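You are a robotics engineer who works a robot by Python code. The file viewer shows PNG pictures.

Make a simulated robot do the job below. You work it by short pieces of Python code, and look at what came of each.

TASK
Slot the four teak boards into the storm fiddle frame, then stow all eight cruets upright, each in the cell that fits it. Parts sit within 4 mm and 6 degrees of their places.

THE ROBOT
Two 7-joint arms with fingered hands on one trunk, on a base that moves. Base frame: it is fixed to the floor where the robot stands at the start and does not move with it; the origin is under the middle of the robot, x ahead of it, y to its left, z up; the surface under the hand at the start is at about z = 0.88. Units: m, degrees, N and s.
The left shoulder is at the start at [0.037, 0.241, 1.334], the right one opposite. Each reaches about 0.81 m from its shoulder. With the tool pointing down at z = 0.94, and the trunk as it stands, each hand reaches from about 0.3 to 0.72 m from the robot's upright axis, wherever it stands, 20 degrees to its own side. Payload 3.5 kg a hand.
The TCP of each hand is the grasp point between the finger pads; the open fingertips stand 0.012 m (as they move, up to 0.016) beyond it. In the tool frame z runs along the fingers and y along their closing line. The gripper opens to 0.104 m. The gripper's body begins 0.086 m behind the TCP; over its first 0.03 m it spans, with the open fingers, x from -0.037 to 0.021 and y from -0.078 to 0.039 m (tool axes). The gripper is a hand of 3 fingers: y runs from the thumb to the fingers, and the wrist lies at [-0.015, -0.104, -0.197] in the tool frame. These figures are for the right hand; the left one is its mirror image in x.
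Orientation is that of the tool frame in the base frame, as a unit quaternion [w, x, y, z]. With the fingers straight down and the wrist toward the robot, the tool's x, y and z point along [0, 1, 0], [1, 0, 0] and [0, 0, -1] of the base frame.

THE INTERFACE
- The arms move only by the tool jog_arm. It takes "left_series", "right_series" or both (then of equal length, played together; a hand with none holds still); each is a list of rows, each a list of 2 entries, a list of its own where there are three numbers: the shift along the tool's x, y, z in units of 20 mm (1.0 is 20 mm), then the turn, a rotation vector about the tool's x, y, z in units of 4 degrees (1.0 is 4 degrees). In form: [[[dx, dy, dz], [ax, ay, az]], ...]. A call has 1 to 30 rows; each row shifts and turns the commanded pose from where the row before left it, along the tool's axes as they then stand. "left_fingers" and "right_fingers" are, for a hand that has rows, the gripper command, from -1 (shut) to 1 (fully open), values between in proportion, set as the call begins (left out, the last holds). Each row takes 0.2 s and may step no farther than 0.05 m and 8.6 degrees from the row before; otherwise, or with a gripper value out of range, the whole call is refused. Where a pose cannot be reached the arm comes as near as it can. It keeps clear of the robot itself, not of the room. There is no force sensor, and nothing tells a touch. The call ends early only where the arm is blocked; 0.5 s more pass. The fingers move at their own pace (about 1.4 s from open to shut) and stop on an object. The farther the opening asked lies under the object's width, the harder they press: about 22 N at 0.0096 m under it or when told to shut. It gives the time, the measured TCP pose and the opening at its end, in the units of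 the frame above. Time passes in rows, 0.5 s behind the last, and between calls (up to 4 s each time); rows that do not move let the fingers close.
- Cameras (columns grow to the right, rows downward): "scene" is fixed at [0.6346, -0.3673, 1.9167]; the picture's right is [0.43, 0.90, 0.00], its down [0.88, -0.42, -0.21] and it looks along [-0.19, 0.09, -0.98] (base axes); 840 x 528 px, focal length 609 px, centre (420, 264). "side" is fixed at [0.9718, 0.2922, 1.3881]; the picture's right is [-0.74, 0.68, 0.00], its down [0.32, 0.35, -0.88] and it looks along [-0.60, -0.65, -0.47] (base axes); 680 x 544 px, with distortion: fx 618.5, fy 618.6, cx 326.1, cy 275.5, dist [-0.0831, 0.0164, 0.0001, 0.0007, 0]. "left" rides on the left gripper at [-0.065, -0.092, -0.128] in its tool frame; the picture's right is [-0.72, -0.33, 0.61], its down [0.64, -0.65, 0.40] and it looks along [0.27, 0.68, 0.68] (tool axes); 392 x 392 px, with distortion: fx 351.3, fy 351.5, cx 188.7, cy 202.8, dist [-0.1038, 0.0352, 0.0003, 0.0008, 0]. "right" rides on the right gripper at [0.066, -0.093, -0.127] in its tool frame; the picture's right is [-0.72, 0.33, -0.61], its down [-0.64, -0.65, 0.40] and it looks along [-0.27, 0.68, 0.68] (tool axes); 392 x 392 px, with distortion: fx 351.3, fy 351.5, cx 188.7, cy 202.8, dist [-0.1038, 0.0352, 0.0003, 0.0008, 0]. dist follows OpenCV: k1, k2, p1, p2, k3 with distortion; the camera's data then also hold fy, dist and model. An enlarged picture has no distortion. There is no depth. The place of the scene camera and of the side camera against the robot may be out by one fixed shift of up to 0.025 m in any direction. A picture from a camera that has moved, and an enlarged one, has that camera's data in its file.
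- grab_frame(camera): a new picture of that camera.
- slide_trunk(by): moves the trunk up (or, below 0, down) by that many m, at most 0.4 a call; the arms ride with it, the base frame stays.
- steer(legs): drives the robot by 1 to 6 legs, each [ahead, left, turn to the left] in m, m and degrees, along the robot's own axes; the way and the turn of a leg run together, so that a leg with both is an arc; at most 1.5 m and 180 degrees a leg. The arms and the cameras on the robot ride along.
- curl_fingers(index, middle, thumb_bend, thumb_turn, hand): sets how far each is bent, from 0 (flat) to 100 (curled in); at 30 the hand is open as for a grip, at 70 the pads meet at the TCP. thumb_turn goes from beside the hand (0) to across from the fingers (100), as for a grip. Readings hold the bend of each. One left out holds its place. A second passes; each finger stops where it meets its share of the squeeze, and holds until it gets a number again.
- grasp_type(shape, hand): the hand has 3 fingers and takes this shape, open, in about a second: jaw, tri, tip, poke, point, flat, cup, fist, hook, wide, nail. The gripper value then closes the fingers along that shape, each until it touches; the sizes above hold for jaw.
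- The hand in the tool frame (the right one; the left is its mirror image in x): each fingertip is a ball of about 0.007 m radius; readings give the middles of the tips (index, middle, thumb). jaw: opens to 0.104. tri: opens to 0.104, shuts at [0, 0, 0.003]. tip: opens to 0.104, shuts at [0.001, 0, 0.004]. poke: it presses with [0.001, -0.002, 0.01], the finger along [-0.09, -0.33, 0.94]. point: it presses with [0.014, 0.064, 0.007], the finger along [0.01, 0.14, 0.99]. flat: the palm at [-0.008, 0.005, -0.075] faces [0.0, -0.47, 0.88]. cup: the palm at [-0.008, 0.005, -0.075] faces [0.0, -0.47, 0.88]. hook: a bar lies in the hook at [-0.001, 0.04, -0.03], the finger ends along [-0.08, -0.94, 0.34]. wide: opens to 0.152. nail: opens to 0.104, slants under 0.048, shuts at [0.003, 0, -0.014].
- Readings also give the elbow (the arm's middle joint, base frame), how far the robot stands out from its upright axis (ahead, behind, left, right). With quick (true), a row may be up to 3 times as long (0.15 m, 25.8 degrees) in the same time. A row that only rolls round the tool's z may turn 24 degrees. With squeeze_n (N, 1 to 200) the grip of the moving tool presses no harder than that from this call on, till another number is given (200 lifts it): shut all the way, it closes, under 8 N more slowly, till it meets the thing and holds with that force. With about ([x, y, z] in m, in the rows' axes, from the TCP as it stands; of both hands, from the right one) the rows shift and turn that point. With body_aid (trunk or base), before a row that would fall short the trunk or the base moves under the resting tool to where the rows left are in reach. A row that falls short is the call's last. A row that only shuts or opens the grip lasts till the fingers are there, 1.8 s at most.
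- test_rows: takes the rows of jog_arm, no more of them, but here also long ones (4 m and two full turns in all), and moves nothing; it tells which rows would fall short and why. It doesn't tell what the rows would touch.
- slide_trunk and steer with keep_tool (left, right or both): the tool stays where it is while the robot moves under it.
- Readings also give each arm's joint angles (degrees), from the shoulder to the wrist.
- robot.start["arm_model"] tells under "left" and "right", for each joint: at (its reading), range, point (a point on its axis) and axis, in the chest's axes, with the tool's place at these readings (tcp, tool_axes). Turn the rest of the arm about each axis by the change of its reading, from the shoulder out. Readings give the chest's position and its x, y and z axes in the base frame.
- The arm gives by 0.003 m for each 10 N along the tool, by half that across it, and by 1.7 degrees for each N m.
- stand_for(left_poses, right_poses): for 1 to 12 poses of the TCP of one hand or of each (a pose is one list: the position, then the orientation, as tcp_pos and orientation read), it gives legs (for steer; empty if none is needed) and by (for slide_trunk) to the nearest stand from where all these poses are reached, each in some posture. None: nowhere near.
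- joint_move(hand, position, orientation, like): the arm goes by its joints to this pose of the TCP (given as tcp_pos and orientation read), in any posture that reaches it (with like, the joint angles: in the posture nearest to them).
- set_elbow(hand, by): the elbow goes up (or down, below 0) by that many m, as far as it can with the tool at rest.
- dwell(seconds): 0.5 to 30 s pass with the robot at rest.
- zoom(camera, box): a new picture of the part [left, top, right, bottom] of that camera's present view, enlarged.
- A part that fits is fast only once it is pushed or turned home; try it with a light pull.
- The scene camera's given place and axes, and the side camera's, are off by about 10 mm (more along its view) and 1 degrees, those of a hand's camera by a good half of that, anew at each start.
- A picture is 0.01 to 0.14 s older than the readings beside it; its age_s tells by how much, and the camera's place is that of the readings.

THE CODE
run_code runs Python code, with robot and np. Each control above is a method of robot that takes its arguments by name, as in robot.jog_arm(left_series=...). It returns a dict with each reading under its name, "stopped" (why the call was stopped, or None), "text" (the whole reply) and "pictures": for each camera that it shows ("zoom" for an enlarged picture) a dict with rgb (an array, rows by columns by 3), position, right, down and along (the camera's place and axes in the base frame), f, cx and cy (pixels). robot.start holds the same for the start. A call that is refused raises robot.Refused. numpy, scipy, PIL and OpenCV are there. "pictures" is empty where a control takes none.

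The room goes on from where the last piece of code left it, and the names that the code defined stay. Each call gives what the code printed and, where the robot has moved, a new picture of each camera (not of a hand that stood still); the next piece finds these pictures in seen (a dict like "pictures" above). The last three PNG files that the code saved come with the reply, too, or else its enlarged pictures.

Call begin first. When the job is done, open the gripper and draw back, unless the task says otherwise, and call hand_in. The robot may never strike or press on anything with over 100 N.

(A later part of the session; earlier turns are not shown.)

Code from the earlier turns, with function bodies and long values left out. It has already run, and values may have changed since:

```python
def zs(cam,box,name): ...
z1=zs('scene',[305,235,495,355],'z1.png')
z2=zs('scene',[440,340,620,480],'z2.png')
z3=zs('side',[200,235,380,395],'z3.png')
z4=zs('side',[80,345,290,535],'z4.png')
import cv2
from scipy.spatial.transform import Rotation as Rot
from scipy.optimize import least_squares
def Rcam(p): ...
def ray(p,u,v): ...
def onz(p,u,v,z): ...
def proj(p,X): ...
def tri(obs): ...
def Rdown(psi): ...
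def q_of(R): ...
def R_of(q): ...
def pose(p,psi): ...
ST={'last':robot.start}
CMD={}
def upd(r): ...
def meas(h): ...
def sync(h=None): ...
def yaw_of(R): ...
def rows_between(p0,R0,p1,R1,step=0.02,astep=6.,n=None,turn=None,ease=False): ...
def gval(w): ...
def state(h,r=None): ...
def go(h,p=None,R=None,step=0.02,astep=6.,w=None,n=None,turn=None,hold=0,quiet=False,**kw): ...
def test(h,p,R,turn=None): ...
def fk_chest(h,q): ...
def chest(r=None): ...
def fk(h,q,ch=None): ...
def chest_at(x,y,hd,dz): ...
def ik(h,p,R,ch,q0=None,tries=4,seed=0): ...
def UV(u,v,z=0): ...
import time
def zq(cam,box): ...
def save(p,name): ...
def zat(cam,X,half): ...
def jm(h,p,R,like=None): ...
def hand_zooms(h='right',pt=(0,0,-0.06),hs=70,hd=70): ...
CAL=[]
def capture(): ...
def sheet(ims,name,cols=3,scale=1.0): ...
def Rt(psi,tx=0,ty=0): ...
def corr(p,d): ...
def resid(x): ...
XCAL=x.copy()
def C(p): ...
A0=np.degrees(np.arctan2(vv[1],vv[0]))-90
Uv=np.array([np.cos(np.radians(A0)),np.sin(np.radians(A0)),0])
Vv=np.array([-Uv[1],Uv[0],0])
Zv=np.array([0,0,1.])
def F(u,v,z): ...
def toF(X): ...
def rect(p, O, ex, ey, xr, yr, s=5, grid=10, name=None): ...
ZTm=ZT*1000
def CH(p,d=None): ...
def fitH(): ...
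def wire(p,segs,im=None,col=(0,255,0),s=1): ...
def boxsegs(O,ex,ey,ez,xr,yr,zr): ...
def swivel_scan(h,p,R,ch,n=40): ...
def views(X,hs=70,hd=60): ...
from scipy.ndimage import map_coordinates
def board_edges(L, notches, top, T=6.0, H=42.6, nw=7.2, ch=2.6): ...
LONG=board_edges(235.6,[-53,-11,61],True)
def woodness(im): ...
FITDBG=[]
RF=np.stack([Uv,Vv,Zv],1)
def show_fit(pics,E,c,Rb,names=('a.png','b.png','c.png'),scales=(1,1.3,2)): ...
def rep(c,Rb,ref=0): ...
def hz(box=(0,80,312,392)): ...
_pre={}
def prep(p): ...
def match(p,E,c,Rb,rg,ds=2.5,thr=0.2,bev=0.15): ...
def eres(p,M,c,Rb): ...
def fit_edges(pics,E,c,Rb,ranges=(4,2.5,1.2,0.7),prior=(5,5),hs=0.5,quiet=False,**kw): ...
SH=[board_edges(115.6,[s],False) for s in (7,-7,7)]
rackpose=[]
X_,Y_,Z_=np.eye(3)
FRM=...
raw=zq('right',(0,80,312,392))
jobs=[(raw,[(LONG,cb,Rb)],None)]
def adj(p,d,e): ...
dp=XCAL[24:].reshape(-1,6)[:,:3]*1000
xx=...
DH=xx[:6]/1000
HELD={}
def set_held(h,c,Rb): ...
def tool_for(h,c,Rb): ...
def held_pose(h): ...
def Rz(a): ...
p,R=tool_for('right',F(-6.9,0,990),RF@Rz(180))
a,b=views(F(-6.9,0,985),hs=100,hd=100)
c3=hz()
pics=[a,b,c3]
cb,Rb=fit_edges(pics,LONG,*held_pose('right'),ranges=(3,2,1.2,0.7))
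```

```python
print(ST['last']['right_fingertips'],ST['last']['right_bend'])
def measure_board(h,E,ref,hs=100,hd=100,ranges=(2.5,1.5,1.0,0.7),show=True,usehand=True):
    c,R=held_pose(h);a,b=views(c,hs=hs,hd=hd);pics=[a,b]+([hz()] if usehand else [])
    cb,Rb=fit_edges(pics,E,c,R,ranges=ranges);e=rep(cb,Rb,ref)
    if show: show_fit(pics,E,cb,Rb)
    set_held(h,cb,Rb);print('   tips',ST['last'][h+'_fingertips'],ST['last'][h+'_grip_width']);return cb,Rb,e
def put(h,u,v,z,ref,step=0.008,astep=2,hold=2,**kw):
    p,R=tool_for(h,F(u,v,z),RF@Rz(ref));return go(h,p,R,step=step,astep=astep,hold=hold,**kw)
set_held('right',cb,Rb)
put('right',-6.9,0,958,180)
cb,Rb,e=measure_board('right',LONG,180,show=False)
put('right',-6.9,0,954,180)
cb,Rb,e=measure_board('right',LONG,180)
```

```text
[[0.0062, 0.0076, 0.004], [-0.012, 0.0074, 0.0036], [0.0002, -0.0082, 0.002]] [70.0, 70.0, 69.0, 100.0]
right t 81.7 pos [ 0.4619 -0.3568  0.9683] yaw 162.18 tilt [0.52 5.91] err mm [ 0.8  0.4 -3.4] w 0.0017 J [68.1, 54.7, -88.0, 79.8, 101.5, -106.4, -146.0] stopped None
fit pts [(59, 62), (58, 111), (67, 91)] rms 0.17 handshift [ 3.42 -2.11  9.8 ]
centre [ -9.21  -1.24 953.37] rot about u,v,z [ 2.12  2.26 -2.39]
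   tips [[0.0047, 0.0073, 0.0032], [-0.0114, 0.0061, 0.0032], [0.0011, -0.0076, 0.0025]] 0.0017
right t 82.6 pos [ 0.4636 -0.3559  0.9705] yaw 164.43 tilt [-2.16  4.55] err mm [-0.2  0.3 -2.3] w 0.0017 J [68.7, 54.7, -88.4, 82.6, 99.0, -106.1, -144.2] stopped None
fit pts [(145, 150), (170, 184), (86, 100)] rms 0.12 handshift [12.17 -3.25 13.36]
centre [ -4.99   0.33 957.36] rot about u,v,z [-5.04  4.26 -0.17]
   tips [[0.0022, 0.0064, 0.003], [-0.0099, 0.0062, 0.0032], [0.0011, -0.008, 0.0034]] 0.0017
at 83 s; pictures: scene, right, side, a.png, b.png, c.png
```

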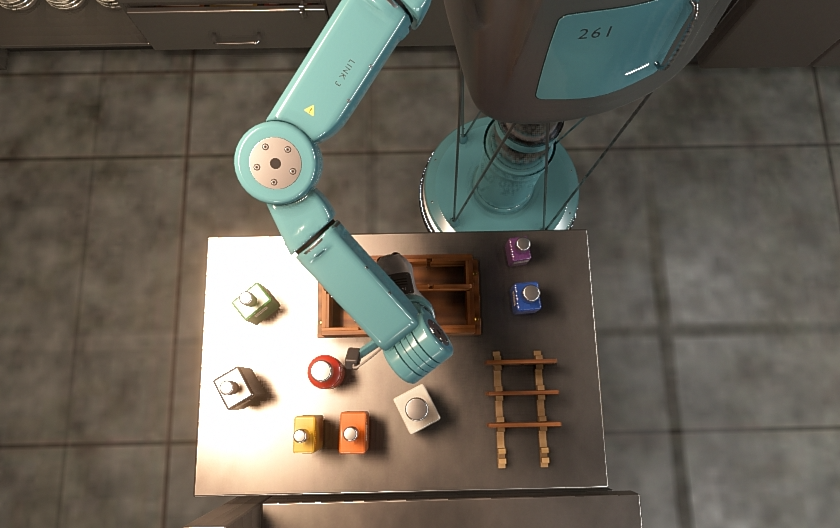

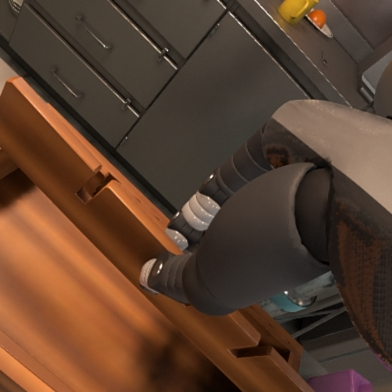

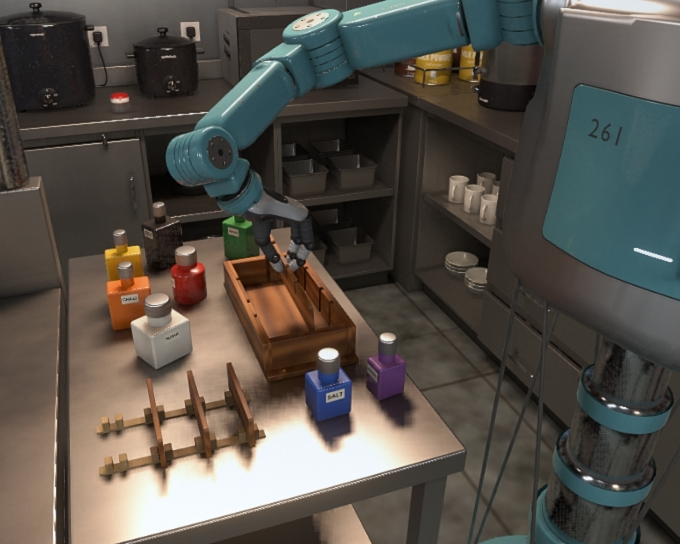

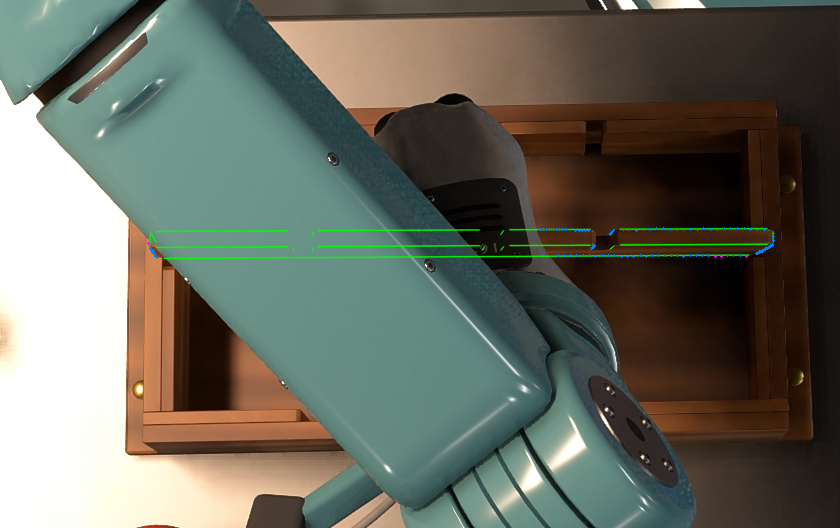

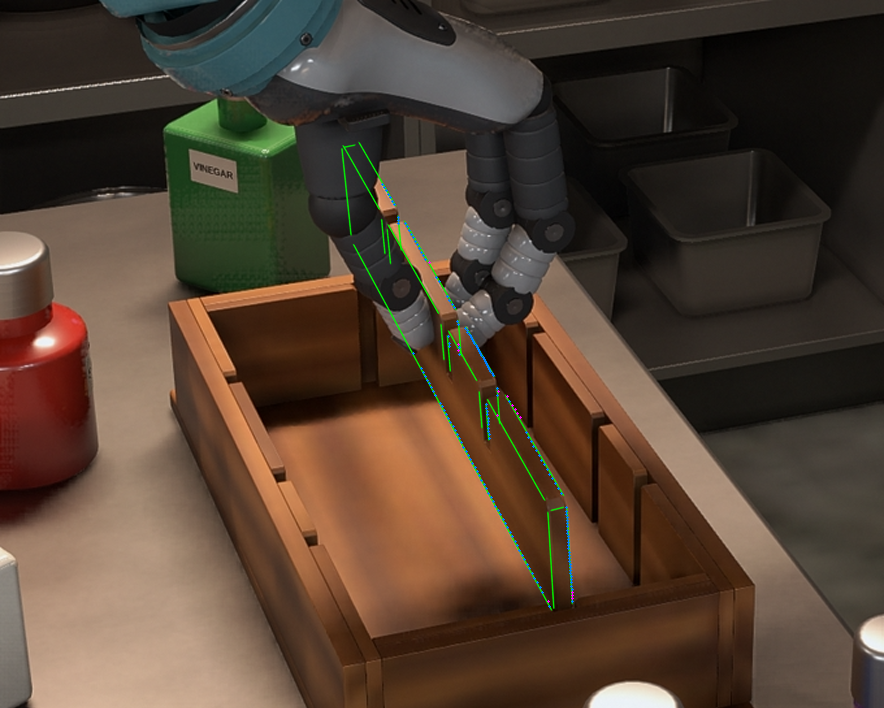

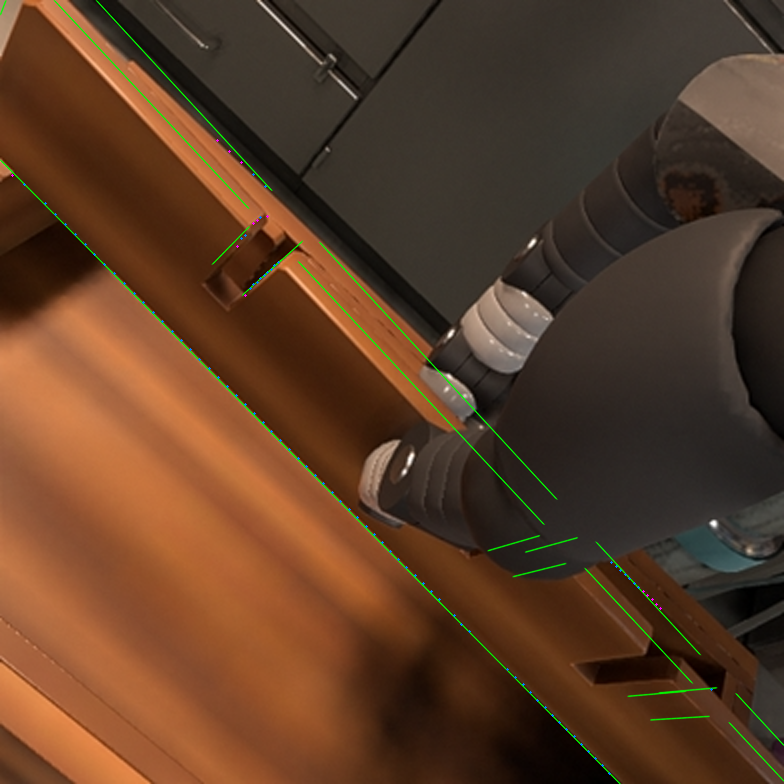

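```python
a=C(zat('scene',F(-7,100,935),70));b=C(zat('side',F(-7,90,935),57));c3=hz()
save(a,'a.png');save(b,'b.png');save(cv2.resize(c3['rgb'],None,fx=2,fy=2,interpolation=cv2.INTER_CUBIC),'c.png')
state('right')
```

```text
right t 82.6 pos [ 0.4636 -0.3559  0.9705] yaw 164.43 tilt [-2.16  4.55] err mm [-0.2  0.3 -2.3] w 0.0017 J [68.7, 54.7, -88.4, 82.6, 99.0, -106.1, -144.2] stopped None
at 83 s; pictures: a.png, b.png, c.png
```

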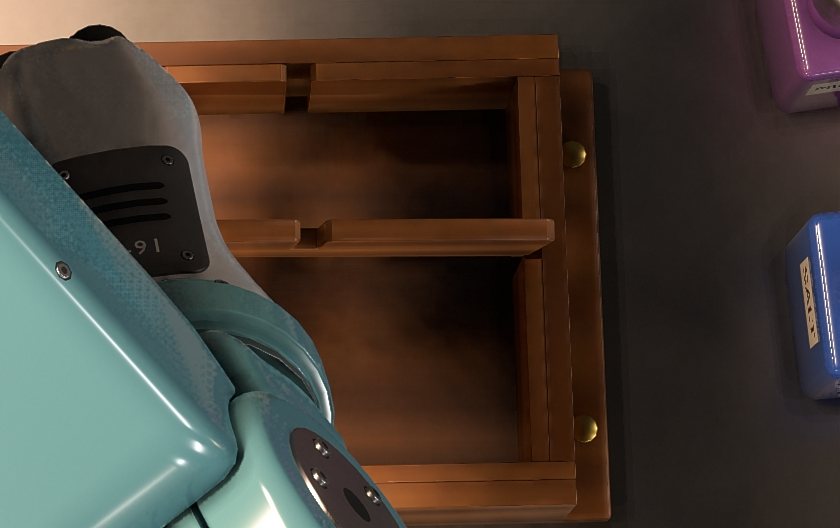

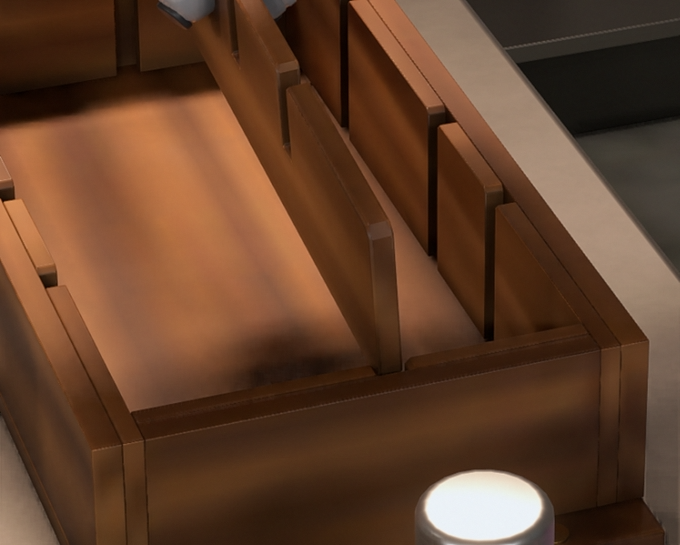

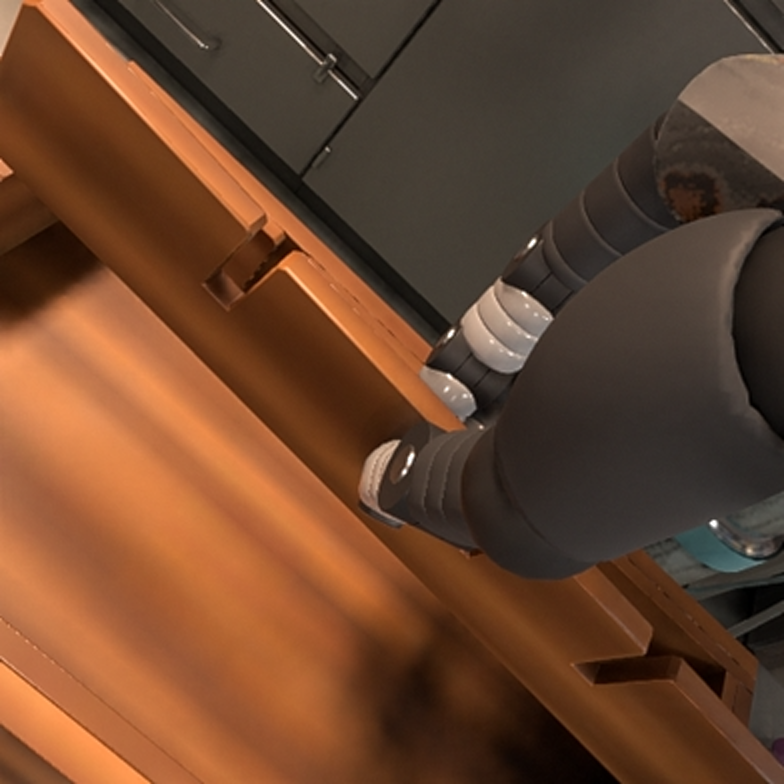

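```python
def fit_edges(pics,E,c,Rb,ranges=(4,2.5,1.2,0.7),prior=(5,5),hs=0.5,hb=2.2,quiet=False,**kw):
    c0,R0=c.copy(),Rb.copy();sh=np.zeros(3)
    for rg in ranges:
        Ms=[match(p,E,c+(sh if p.get('hand') else 0),Rb,rg,**kw) for p in pics]
        def f(x):
            R2=Rot.from_rotvec(np.radians(x[3:6])).as_matrix()@Rb
            r=[eres(p,M,c+x[:3]/1000+(x[6:9]/1000 if p.get('hand') else 0),R2) for p,M in zip(pics,Ms) if M is not None]
            return np.r_[np.concatenate(r),0.05*((c-c0)*1000+x[:3])/prior[0],0.05*np.degrees(Rot.from_matrix(R2@R0.T).as_rotvec())/prior[1],np.tile(x[6:9],8)*0.04/hs]
        bd=np.r_[np.full(6,np.inf),np.full(3,hb)]
        o=least_squares(f,np.r_[np.zeros(6),np.clip(sh*1000,-hb*.99,hb*.99)],loss='cauchy',f_scale=max(0.15,rg/6),bounds=(-bd,bd))
        c=c+o.x[:3]/1000;Rb=Rot.from_rotvec(np.radians(o.x[3:6])).as_matrix()@Rb;sh=o.x[6:9]/1000
    ks=np.concatenate([np.full(len(M[0]),k) for k,M in enumerate(Ms) if M is not None]);Q=np.concatenate([M[1] for M in Ms if M is not None])
    r=o.fun[:len(ks)];good=np.abs(r)<0.35
    if not quiet: print('fit pts',[(int((good&(ks==k)).sum()),int((ks==k).sum())) for k in range(len(pics))],'rms %.2f'%r[good].std(),'handshift',(sh*1000).round(2))
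    FITDBG[:]=[ks,Q,good,sh]; FITQ[:]=[int(good.sum())]
    return c,Rb
FITQ=[0]
a,b=views(F(-6.9,0,955),hs=100,hd=100);pics=[a,b,c3]
c1,R1=fit_edges([a,b],LONG,cb,Rb,ranges=(1.5,1,0.7));rep(c1,R1,180)
cb,Rb=fit_edges(pics,LONG,c1,R1,ranges=(1.5,1,0.7));rep(cb,Rb,180);show_fit(pics,LONG,cb,Rb)
for y in (-117.8,117.8): print(toF(cb+Rb@np.array([0,y,-21.3])/1000))
```

```text
fit pts [(137, 151), (169, 182)] rms 0.12 handshift [0. 0. 0.]
centre [ -4.96   0.36 957.4 ] rot about u,v,z [-5.1   4.22 -0.14]
fit pts [(137, 151), (170, 181), (34, 50)] rms 0.12 handshift [1.51 0.06 2.2 ]
centre [ -4.94   0.38 957.43] rot about u,v,z [-5.07  4.21 -0.13]
[ -6.6091 115.8358 925.8617]
[  -6.3869 -118.8424  946.6812]
at 83 s; pictures: a.png, b.png, c.png
```

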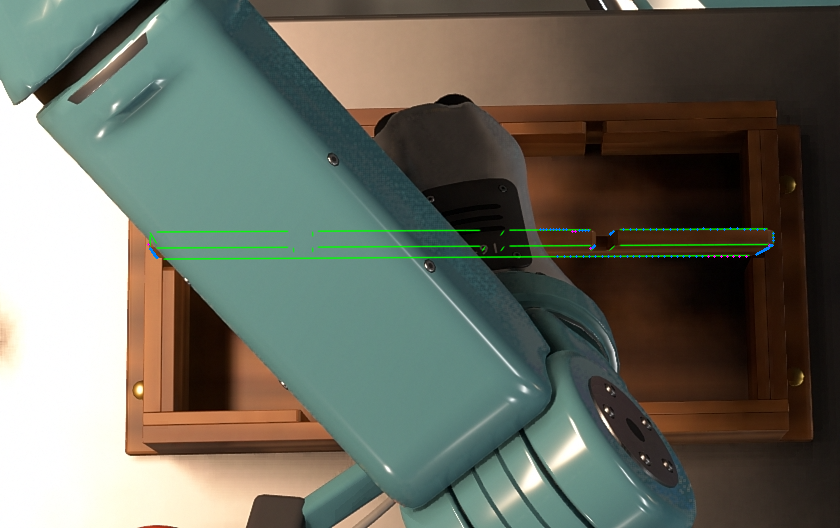

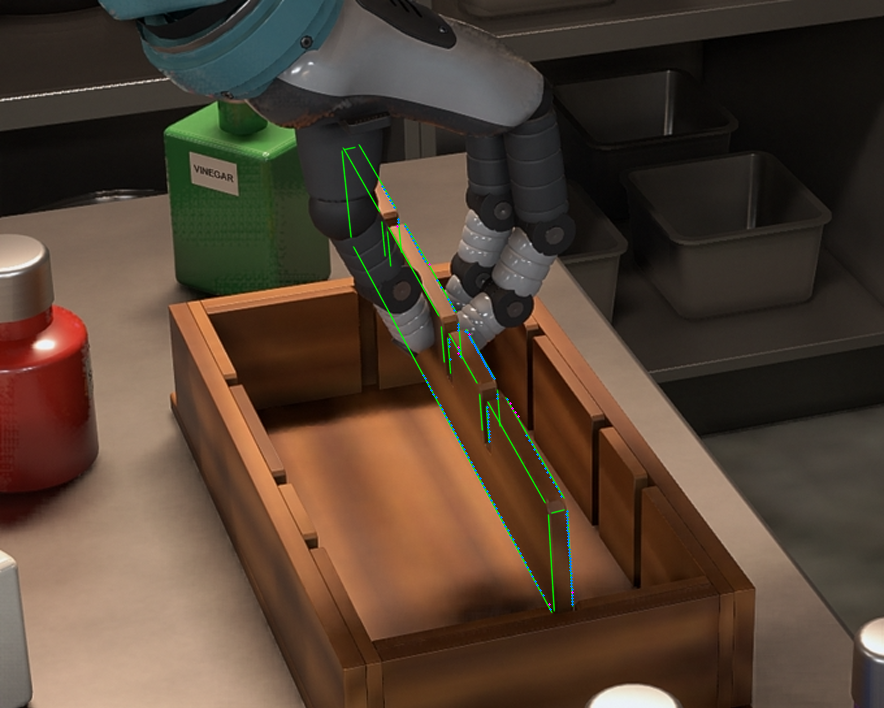

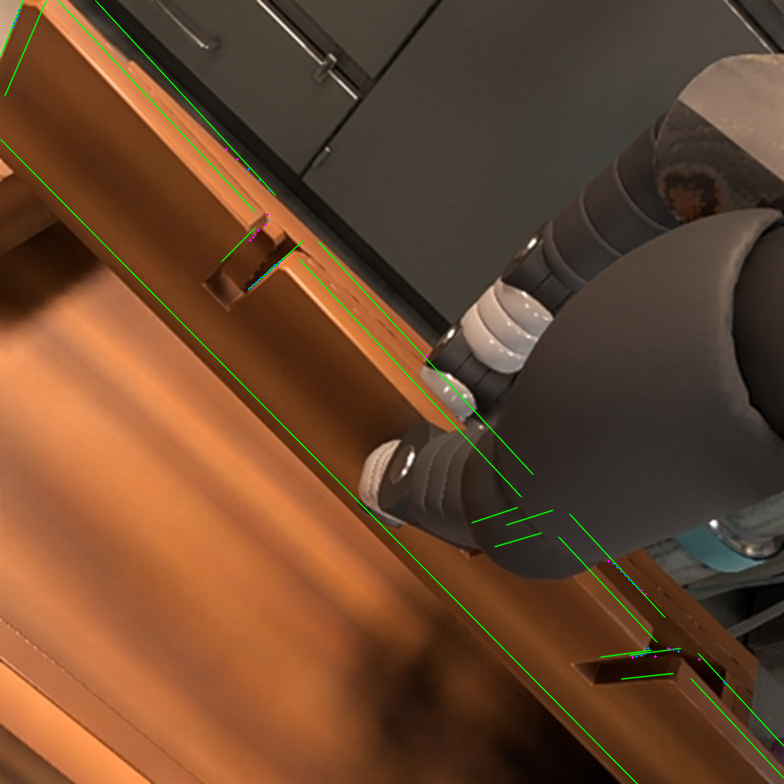

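```python
fs=boxsegs(F(0,0,0),Uv,Vv,Zv,(-65.85,65.85),(-125.9,125.9),(ZTm,ZTm))+boxsegs(F(0,0,0),Uv,Vv,Zv,(-54,54),(-114,114),(884.5,ZTm))
full=CH(robot.grab_frame(camera='right')['pictures']['right'])
im=wire(full,fs,s=2.5);im=wire(full,[(cb+Rb@A/1000,cb+Rb@B/1000) for A,B,_,_ in LONG],im=im,s=2.5,col=(0,200,255));save(im,'a.png')
p,R=meas('right');pts=XCAL[12:24].reshape(4,3)
aa=C(zat('scene',p+R@pts.mean(0),70));im=aa['rgb'].copy()
for q in proj(aa,p+pts@R.T): cv2.circle(im,(int(q[0]),int(q[1])),3,(0,255,0),1)
save(im,'b.png')
print(full['position'],c3['position'],R.T@(full['position']-p))
```

```text
[ 0.5531 -0.4292  1.0955] [ 0.5531 -0.4292  1.0955] [ 0.0541 -0.0973 -0.1288]
at 83 s; pictures: a.png, b.png
```

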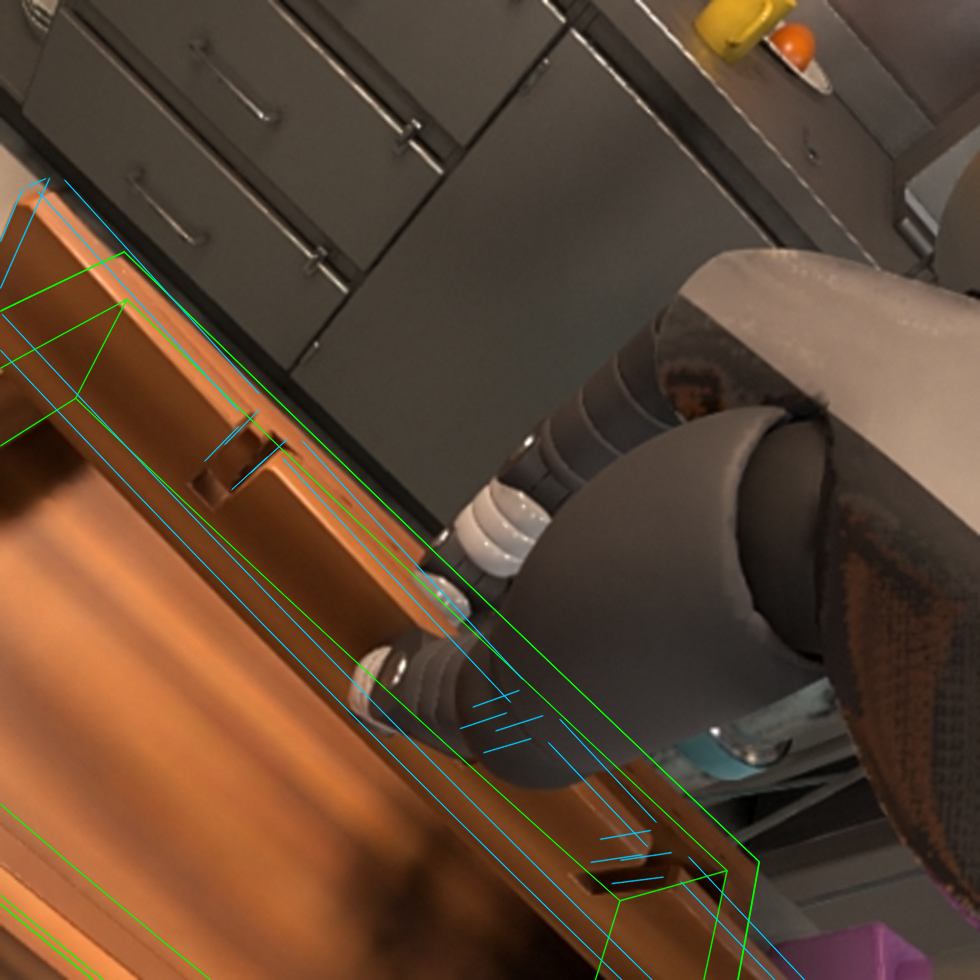

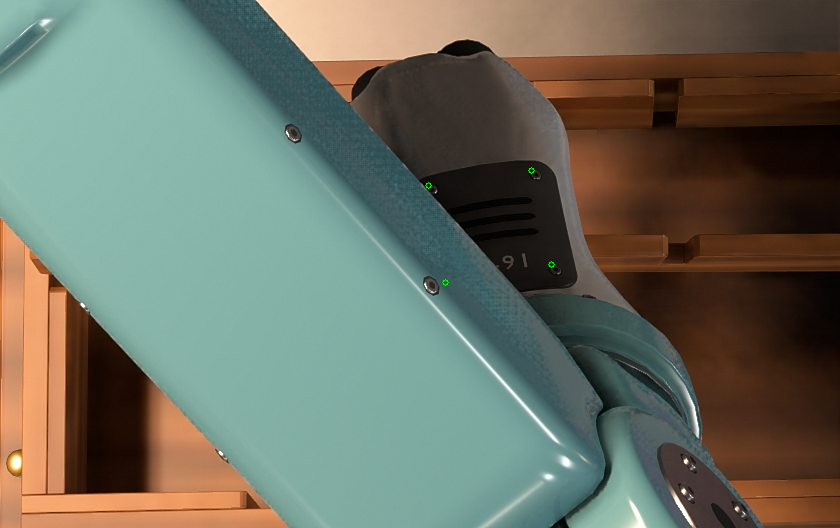

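```python
def hz(box=(0,80,312,392)):
    p=zq('right',box); pm,Rm=meas('right'); p=CH(p); p['position']=p['position']+(CMD['right'][0]-pm); p['hand']=True; return p
def putR(h,u,v,z,ref,ru=0,rv=0,step=0.004,astep=1,hold=2,**kw):
    p,R=tool_for(h,F(u,v,z),RF@Rot.from_rotvec(np.radians([ru,rv,0])).as_matrix()@Rz(ref));return go(h,p,R,step=step,astep=astep,hold=hold,**kw)
set_held('right',c1,R1)
putR('right',-6.9,0.2,950.5,180,ru=-1.6)
def ends(cb,Rb,L):
    print('   lower corners',[toF(cb+Rb@np.array([0,y,-21.3])/1000).round(1) for y in (-L/2,L/2)])
cb,Rb,e=measure_board('right',LONG,180,usehand=False,ranges=(3,2,1.2,0.7));ends(cb,Rb,235.6)
c3=hz();save(wire(c3,[(cb+Rb@A/1000,cb+Rb@B/1000) for A,B,_,_ in LONG],s=2),'c.png')
```

```text
right t 84.3 pos [ 0.46   -0.3569  0.9632] yaw 164.48 tilt [-0.64 -0.49] err mm [-0.6 -0.9 -1.9] w 0.0013 J [67.1, 58.9, -87.3, 87.7, 97.7, -100.7, -145.2] stopped None
fit pts [(46, 59), (28, 45)] rms 0.14 handshift [0. 0. 0.]
centre [ -8.24  -0.43 946.14] rot about u,v,z [ 4.78 -0.75 -1.45]
   tips [[0.0057, 0.0065, 0.0031], [-0.0102, 0.0073, 0.0037], [-0.0001, -0.0089, 0.0032]] 0.0013
   lower corners [array([ -5. , 118.7, 934.7]), array([ -10.8, -116. ,  915.1])]
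at 84 s; pictures: scene, right, side, a.png, b.png, c.png
```

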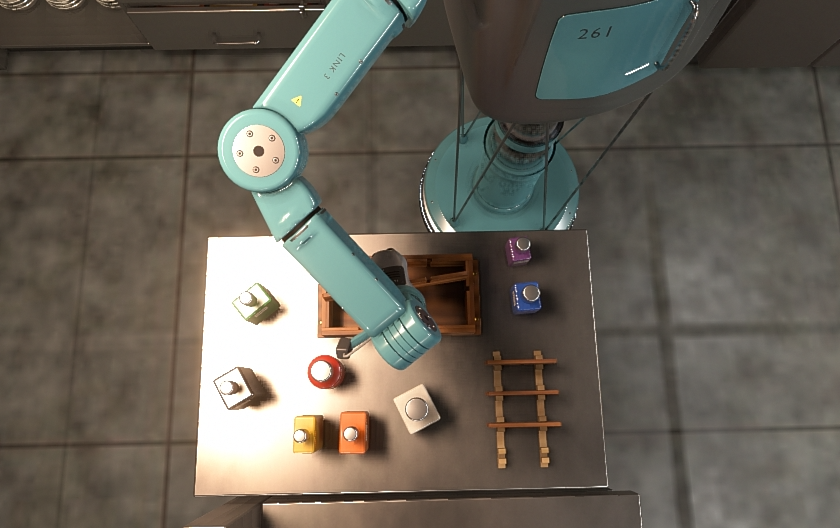

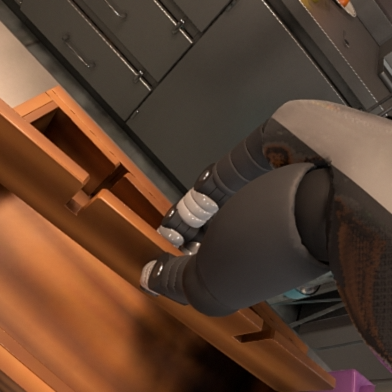

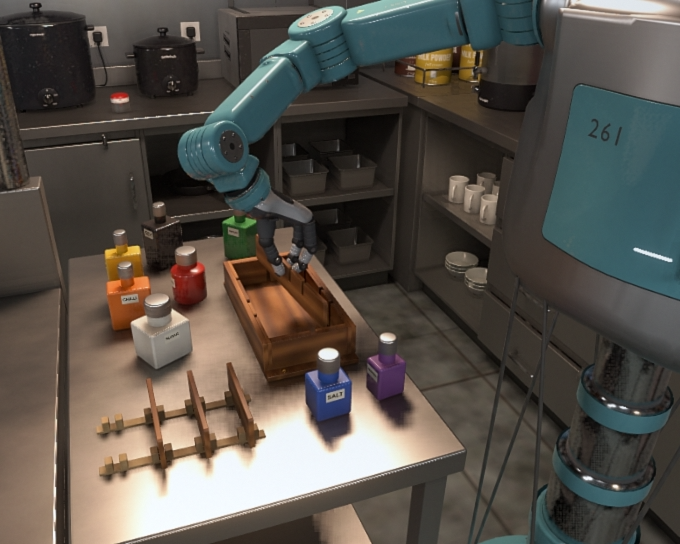

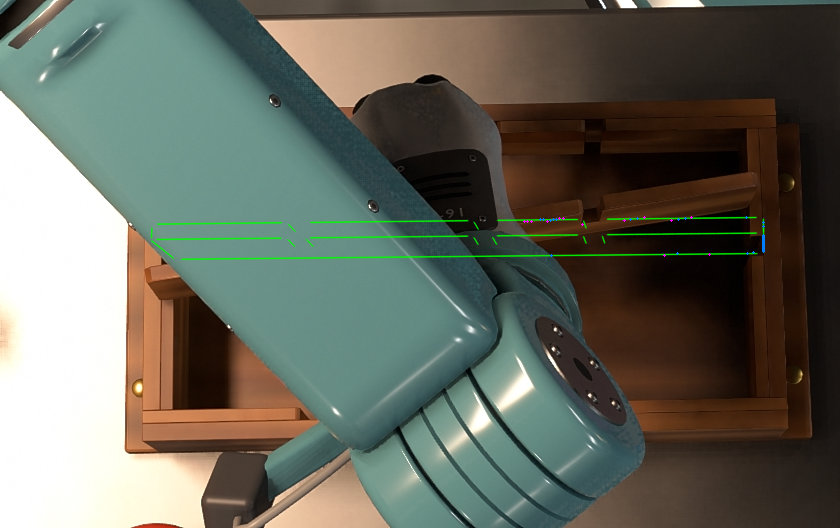

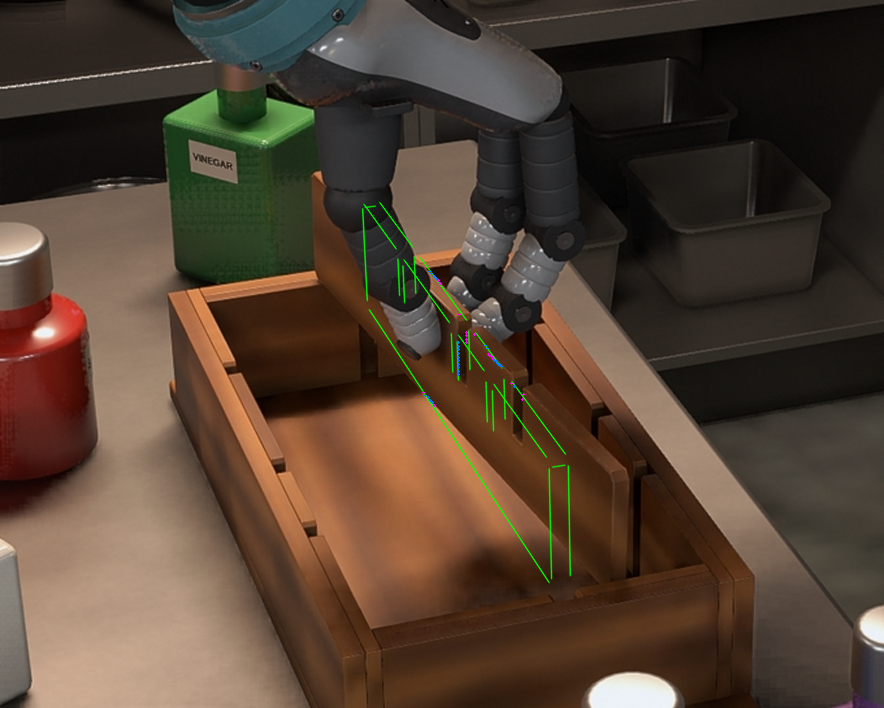

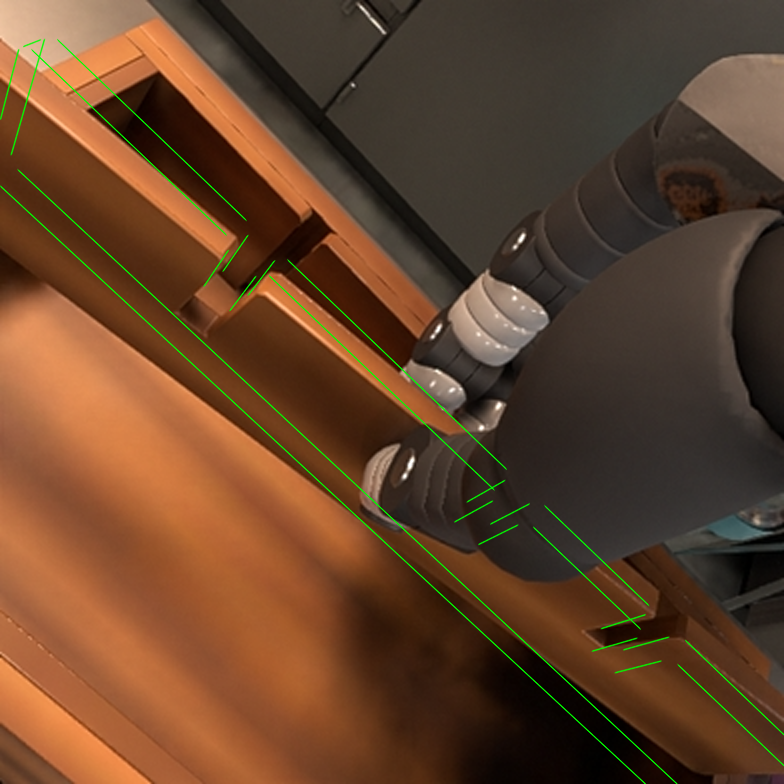

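```python
BG={'scene':[C(z1)],'side':[C(z3)]}
def bg_for(p):
    cam='scene' if p['position'][2]>1.8 else ('side' if not p.get('hand') else None)
    if cam is None: return None
    b=BG[cam][0];H,W=p['rgb'].shape[:2];s=b['f']/p['f']
    xs=((np.arange(W)+.5-p['cx'])*s+b['cx']-.5).astype(np.float32);ys=((np.arange(H)+.5-p['cy'])*s+b['cy']-.5).astype(np.float32)
    X,Y=np.meshgrid(xs,ys);return cv2.remap(b['rgb'],X,Y,cv2.INTER_LINEAR,borderMode=cv2.BORDER_REPLICATE)
def orient_maps(rgb,nb=12,sig=1.0):
    Wd=cv2.GaussianBlur(woodness(rgb),(0,0),sig);Ig=cv2.GaussianBlur(np.log(rgb.astype(np.float32).mean(2)+8),(0,0),sig)
    g=[cv2.Sobel(A,cv2.CV_32F,dx,dy,ksize=3)/8 for A in (Wd,Ig) for dx,dy in ((1,0),(0,1))]
    out=[]
    for k in range(nb):
        t=np.pi*k/nb;c_,s_=np.cos(t),np.sin(t)
        al=2*np.abs(g[0]*c_+g[1]*s_)+np.abs(g[2]*c_+g[3]*s_);ac=2*np.abs(-g[0]*s_+g[1]*c_)+np.abs(-g[2]*s_+g[3]*c_)
        out.append(np.clip(al-2*ac,0,0.06))
    return np.array(out),Wd
def score_maps(p):
    M,Wd=orient_maps(p['rgb']);b=bg_for(p)
    if b is not None:
        B,_=orient_maps(b);M=np.maximum(0,M-0.8*np.array([cv2.dilate(x,np.ones((3,3),np.uint8)) for x in B]))
    M*=(cv2.dilate(Wd,np.ones((5,5),np.uint8))>0.22)
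    return M
def coarse(pics,E,c,Rb,piv,sr=(4,4,5),st=(2,1.5,2.5),N=1500,seed=0):
    rs=np.random.RandomState(seed);SM=[score_maps(p) for p in pics]
    P=[];T=[];N1=[];N2=[]
    for A,B,n1,n2 in E:
        L=np.linalg.norm(B-A);n=max(2,int(L/(5 if L>45 else 2.5)))
        for j in range(n):P.append(A+(j+.5)/n*(B-A));T.append((B-A)/L);N1.append(n1);N2.append(n2)
    P,T,N1,N2=map(np.array,(P,T,N1,N2))
    def poses(X):
        Rr=Rot.from_rotvec(np.radians(X[:,3:])@RF.T).as_matrix();return piv+np.einsum('nij,j->ni',Rr,c-piv)+X[:,:3]@RF.T/1000,Rr@Rb
    def score(X,maps):
        cs,Rs=poses(X);Pw=cs[:,None]+np.einsum('nij,mj->nmi',Rs,P)/1000;Tw=np.einsum('nij,mj->nmi',Rs,T);tot=np.zeros(len(X))
        for p,M in zip(pics,maps):
            d=np.einsum('nji,nj->ni',Rs,p['position']-cs);a1=d@N1.T;a2=d@N2.T;w=np.where(a1*a2<0,1.0,np.where(a1>0,0.3,0))
            uv=proj(p,Pw.reshape(-1,3));t=proj(p,(Pw+Tw*1e-3).reshape(-1,3))-uv;k=np.round((np.arctan2(t[:,1],t[:,0])+np.pi/2)/np.pi*12).astype(int)%12
            iu=np.floor(uv[:,0]).astype(int);iv=np.floor(uv[:,1]).astype(int);ok=(iu>=0)&(iv>=0)&(iu<M.shape[2])&(iv<M.shape[1])
            s=np.where(ok,M[k,np.clip(iv,0,M.shape[1]-1),np.clip(iu,0,M.shape[2]-1)],0).reshape(len(X),-1);tot+=(s*w).sum(1)
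        return tot
    sg=np.r_[st,sr];X=rs.randn(N*3,6)*sg;X[0]=0
    for it,(dil,sh) in enumerate(((13,.3),(9,.2),(7,.13),(5,.08),(3,.05),(3,.03),(1,.02))):
        maps=[np.array([cv2.GaussianBlur(cv2.dilate(x,np.ones((dil,dil),np.uint8)),(0,0),max(0.6,dil/4)) for x in M]) for M in SM]
        s=score(X,maps)-0.01*((X/sg)**2).sum(1);o=np.argsort(-s);top=X[o[:max(8,60//(it+1))]];best=s[o[0]]
        X=np.r_[top,top[rs.randint(len(top),size=N)]+rs.randn(N,6)*sg*sh]
    cs,Rs=poses(top[:1]);print('coarse',top[0].round(1),'score %.2f'%best);return cs[0],Rs[0]
a,b=views(F(-6.9,0,955),hs=100,hd=100);c3=hz();pics=[a,b,c3]
piv=CMD['right'][0]
c0_=F(-7,0,952);R0_=RF@Rot.from_rotvec(np.radians([-4,0,9])).as_matrix()@Rz(180)
t0=time.time();cb,Rb=coarse([a,b],LONG,c0_,R0_,piv);print(time.time()-t0)
cb,Rb=fit_edges(pics,LONG,cb,Rb,ranges=(1.2,0.8,0.6));rep(cb,Rb,180);ends(cb,Rb,235.6);show_fit(pics,LONG,cb,Rb)
```

```text
coarse [-1.6 -2.6 -2.4  1.8  0.2 -0.7] score 9.11
8.052544593811035
fit pts [(139, 156), (198, 219), (29, 34)] rms 0.14 handshift [ 0.75  1.26 -0.5 ]
centre [ -8.47  -2.45 949.31] rot about u,v,z [-1.42 -1.48  8.29]
   lower corners [array([-24.8, 113.6, 924.9]), array([   9.1, -119.5,  931.2])]
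at 84 s; pictures: a.png, b.png, c.png
```

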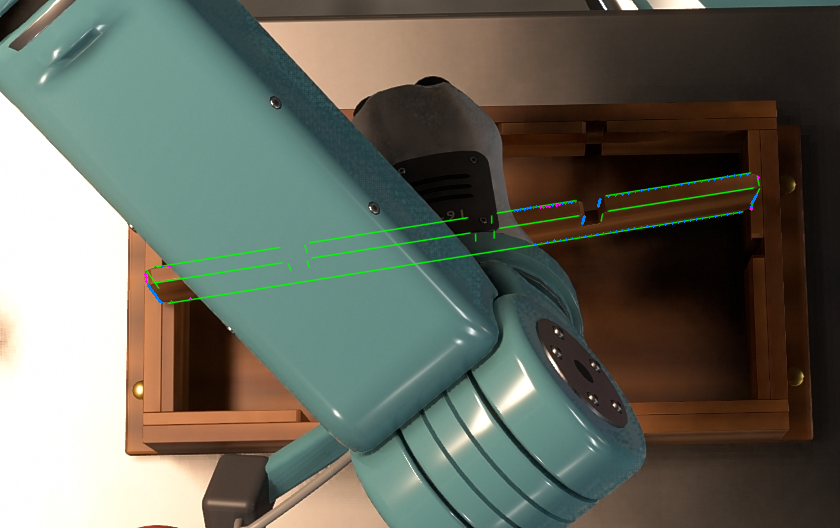

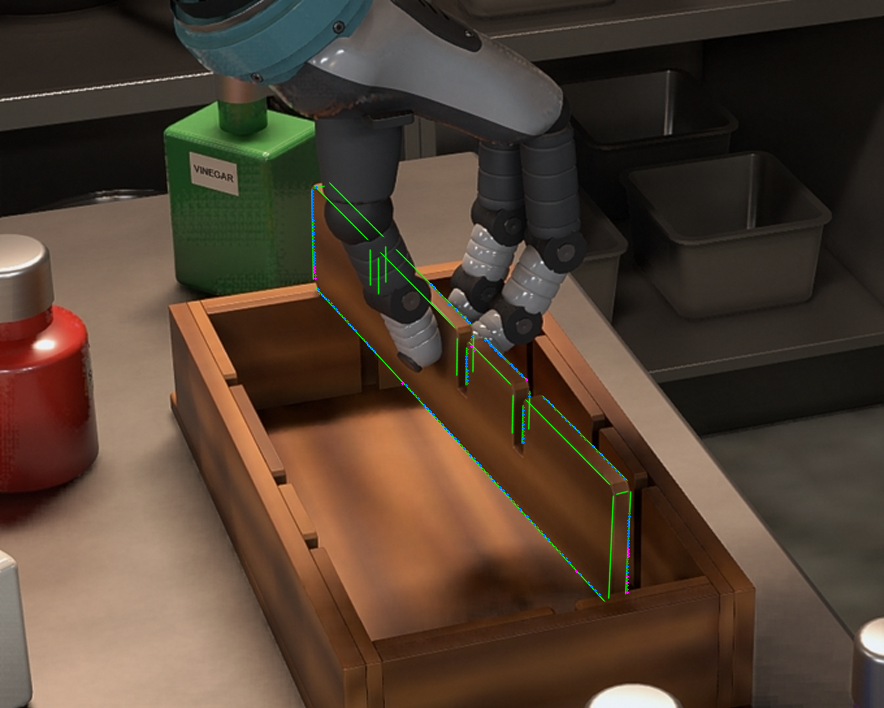

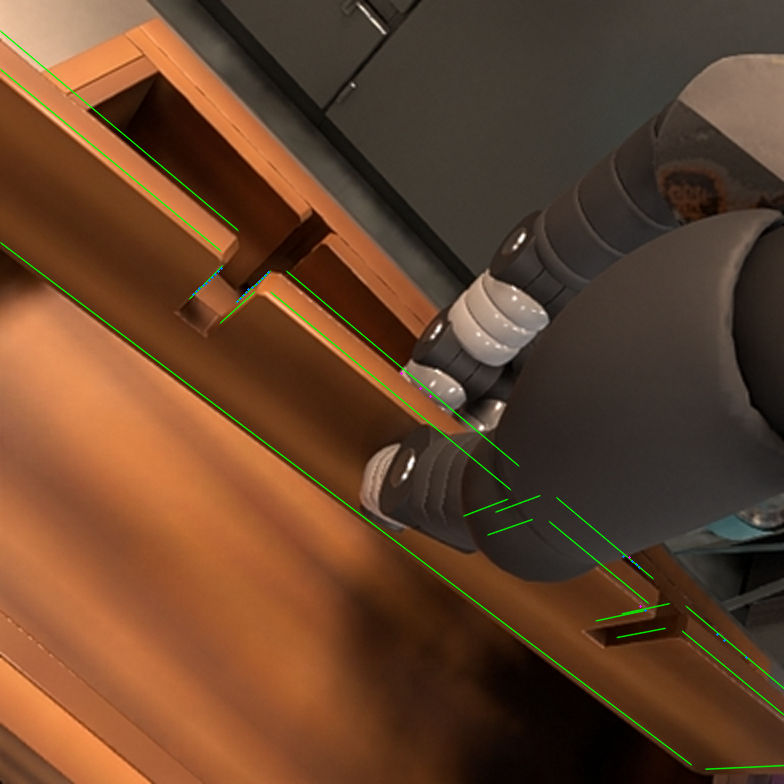

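```python
def measure_board(h,E,ref,L,hs=100,hd=100,show=True,sr=(2.5,3,4),N=700):
    c,R=held_pose(h);a,b=views(c,hs=hs,hd=hd);pics=[a,b]
    cb,Rb=coarse(pics,E,c,R,CMD[h][0],sr=sr,N=N)
    cb,Rb=fit_edges(pics,E,cb,Rb,ranges=(1.2,0.8,0.6));e=rep(cb,Rb,ref);ends(cb,Rb,L)
    if show: show_fit(pics,E,cb,Rb)
    set_held(h,cb,Rb);print('   tips',ST['last'][h+'_fingertips'],ST['last'][h+'_grip_width'],'inhand',(HELD[h][0]*1000).round(1),np.degrees(Rot.from_matrix(Rdown(0).T@HELD[h][1].T@np.eye(3)).as_rotvec()).round(1) if 0 else np.degrees(Rot.from_matrix(HELD[h][1]@Rdown(0)).as_rotvec()).round(1));return cb,Rb,e
set_held('right',cb,Rb)
go('right',CMD['right'][0]+np.array([0,0,0.012]),step=0.004,hold=2)
cb,Rb,e=measure_board('right',LONG,180,235.6,show=False)
upd(robot.dwell(seconds=1.0))
cb,Rb,e=measure_board('right',LONG,180,235.6)
```

```text
right t 85.4 pos [ 0.4605 -0.3542  0.9764] yaw 164.48 tilt [-0.57 -0.58] err mm [-0.1  1.8 -0.7] w 0.0009 J [68.0, 59.6, -86.5, 89.3, 98.4, -101.9, -144.2] stopped None
coarse [ 0.3  2.5  1.5 -0.4 -0.3 -2.4] score 7.75
fit pts [(143, 158), (176, 206)] rms 0.13 handshift [0. 0. 0.]
centre [ -8.09   0.22 961.5 ] rot about u,v,z [-1.32 -2.98  5.73]
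   lower corners [array([-18.6, 117. , 937.2]), array([   4.7, -117.4,  943.2])]
   tips [[0.0057, 0.0065, 0.0031], [-0.0108, 0.006, 0.0046], [-0.0001, -0.0089, 0.0032]] 0.0009 inhand [-12.6  -1.4  15.5] [2.2 1.  1.8]
coarse [ 1.7 -0.1  2.2 -1.5  1.2  0.7] score 7.71
fit pts [(143, 151), (176, 196)] rms 0.13 handshift [0. 0. 0.]
centre [ -8.15  -0.15 961.39] rot about u,v,z [-1.41 -2.95  5.71]
   lower corners [array([-18.7, 116.6, 936.9]), array([   4.6, -117.8,  943.3])]
   tips [[0.0057, 0.0065, 0.0031], [-0.0108, 0.006, 0.0046], [-0.0001, -0.0089, 0.0032]] 0.0009 inhand [-12.2  -1.3  15.6] [2.1 1.1 1.8]
at 86 s; pictures: scene, right, side, a.png, b.png
```

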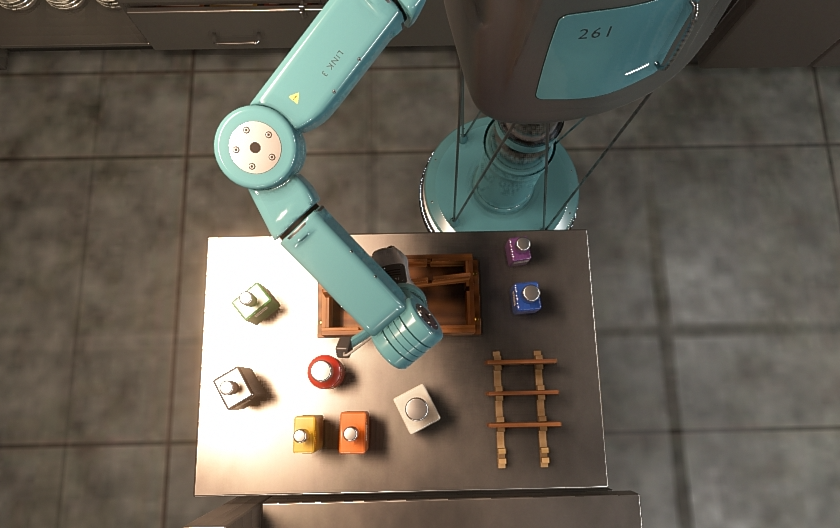

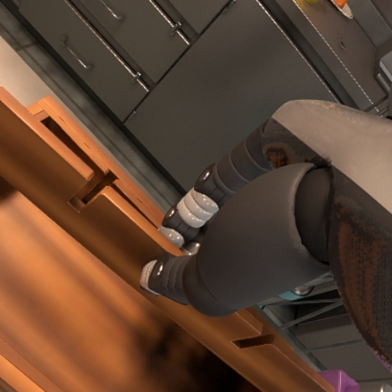

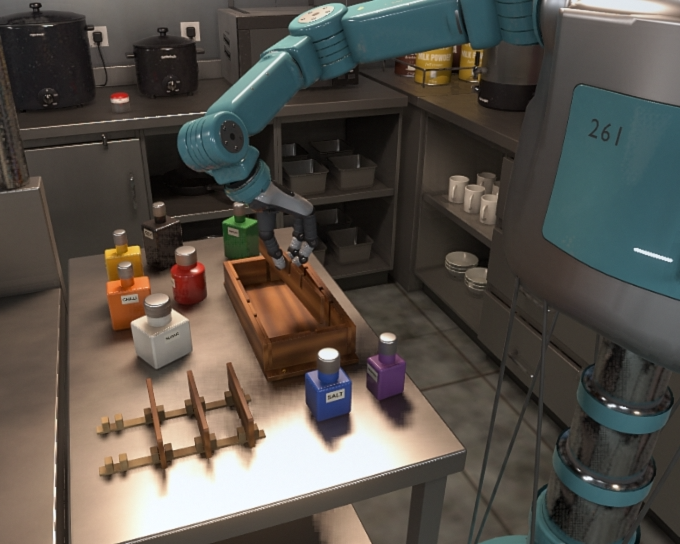

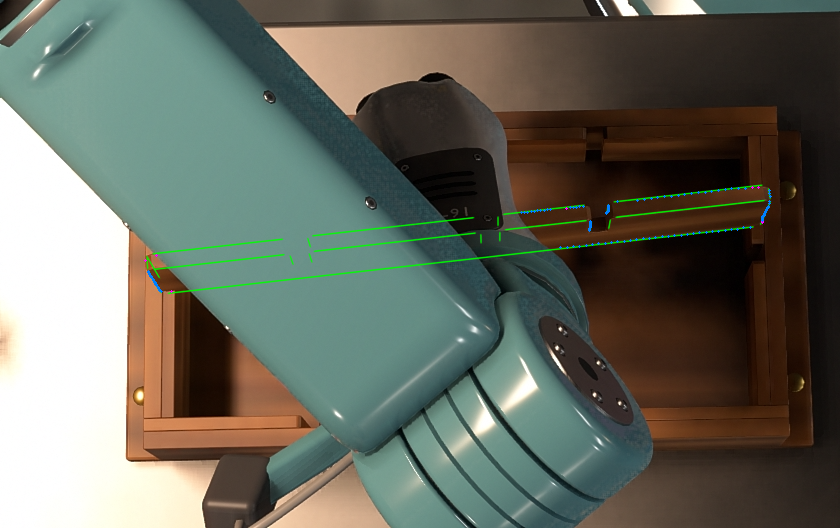

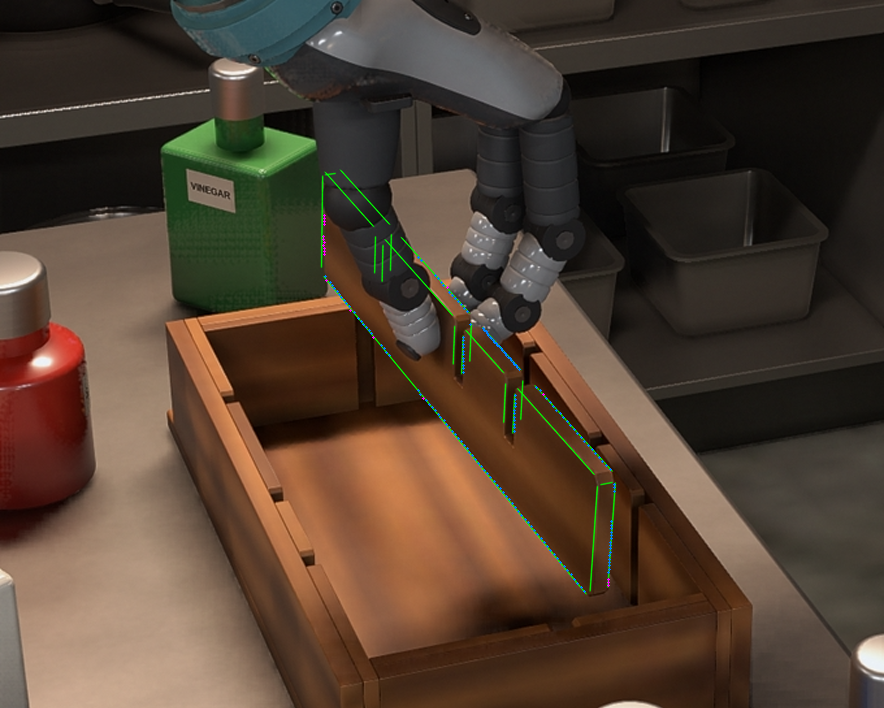

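```python
putR('right',-6.9,0,958,180,step=0.002,astep=0.7)
cb,Rb,e=measure_board('right',LONG,180,235.6,show=False)
putR('right',-6.9,0,954,180,step=0.002,astep=0.5)
cb,Rb,e=measure_board('right',LONG,180,235.6)
```

```text
right t 89.3 pos [ 0.4627 -0.3565  0.9706] yaw 158.84 tilt [1.98 1.77] err mm [ 1.4  0.  -2.8] w 0.0009 J [66.8, 58.3, -85.5, 83.3, 102.3, -102.4, -144.4] stopped None
coarse [-0.9  2.3 -1.   1.  -4.7  2.5] score 8.84
fit pts [(130, 141), (175, 196)] rms 0.13 handshift [0. 0. 0.]
centre [ -6.77   1.81 957.44] rot about u,v,z [-0.07 -6.14  2.91]
   lower corners [array([-10.4, 119.5, 935.8]), array([   1.5, -115.8,  936.7])]
   tips [[0.0076, 0.0076, 0.0036], [-0.0119, 0.0075, 0.0058], [-0.0007, -0.007, 0.0017]] 0.0009 inhand [-14.   -1.5  16.2] [ 8.2  1.3 -1.1]
right t 92.6 pos [ 0.4632 -0.3568  0.9684] yaw 156.06 tilt [4.82 7.1 ] err mm [ 1.8  1.8 -1.6] w 0.0013 J [66.2, 54.3, -85.5, 73.6, 105.8, -107.0, -146.8] stopped None
coarse [ 1.3 -1.6 -1.4 -0.5  6.  -4.6] score 8.95
fit pts [(97, 115), (197, 204)] rms 0.12 handshift [0. 0. 0.]
centre [ -5.56  -2.15 953.98] rot about u,v,z [-0.76  5.11 -4.51]
   lower corners [array([  1.7, 115.1, 930.8]), array([ -16.7, -119.8,  934.7])]
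   tips [[0.0072, 0.0075, 0.0026], [-0.0109, 0.007, 0.0044], [0.0006, -0.0079, 0.0021]] 0.0013 inhand [-11.9  -2.9  16. ] [3.2 1.8 3.5]
at 93 s; pictures: scene, right, side, a.png, b.png
```

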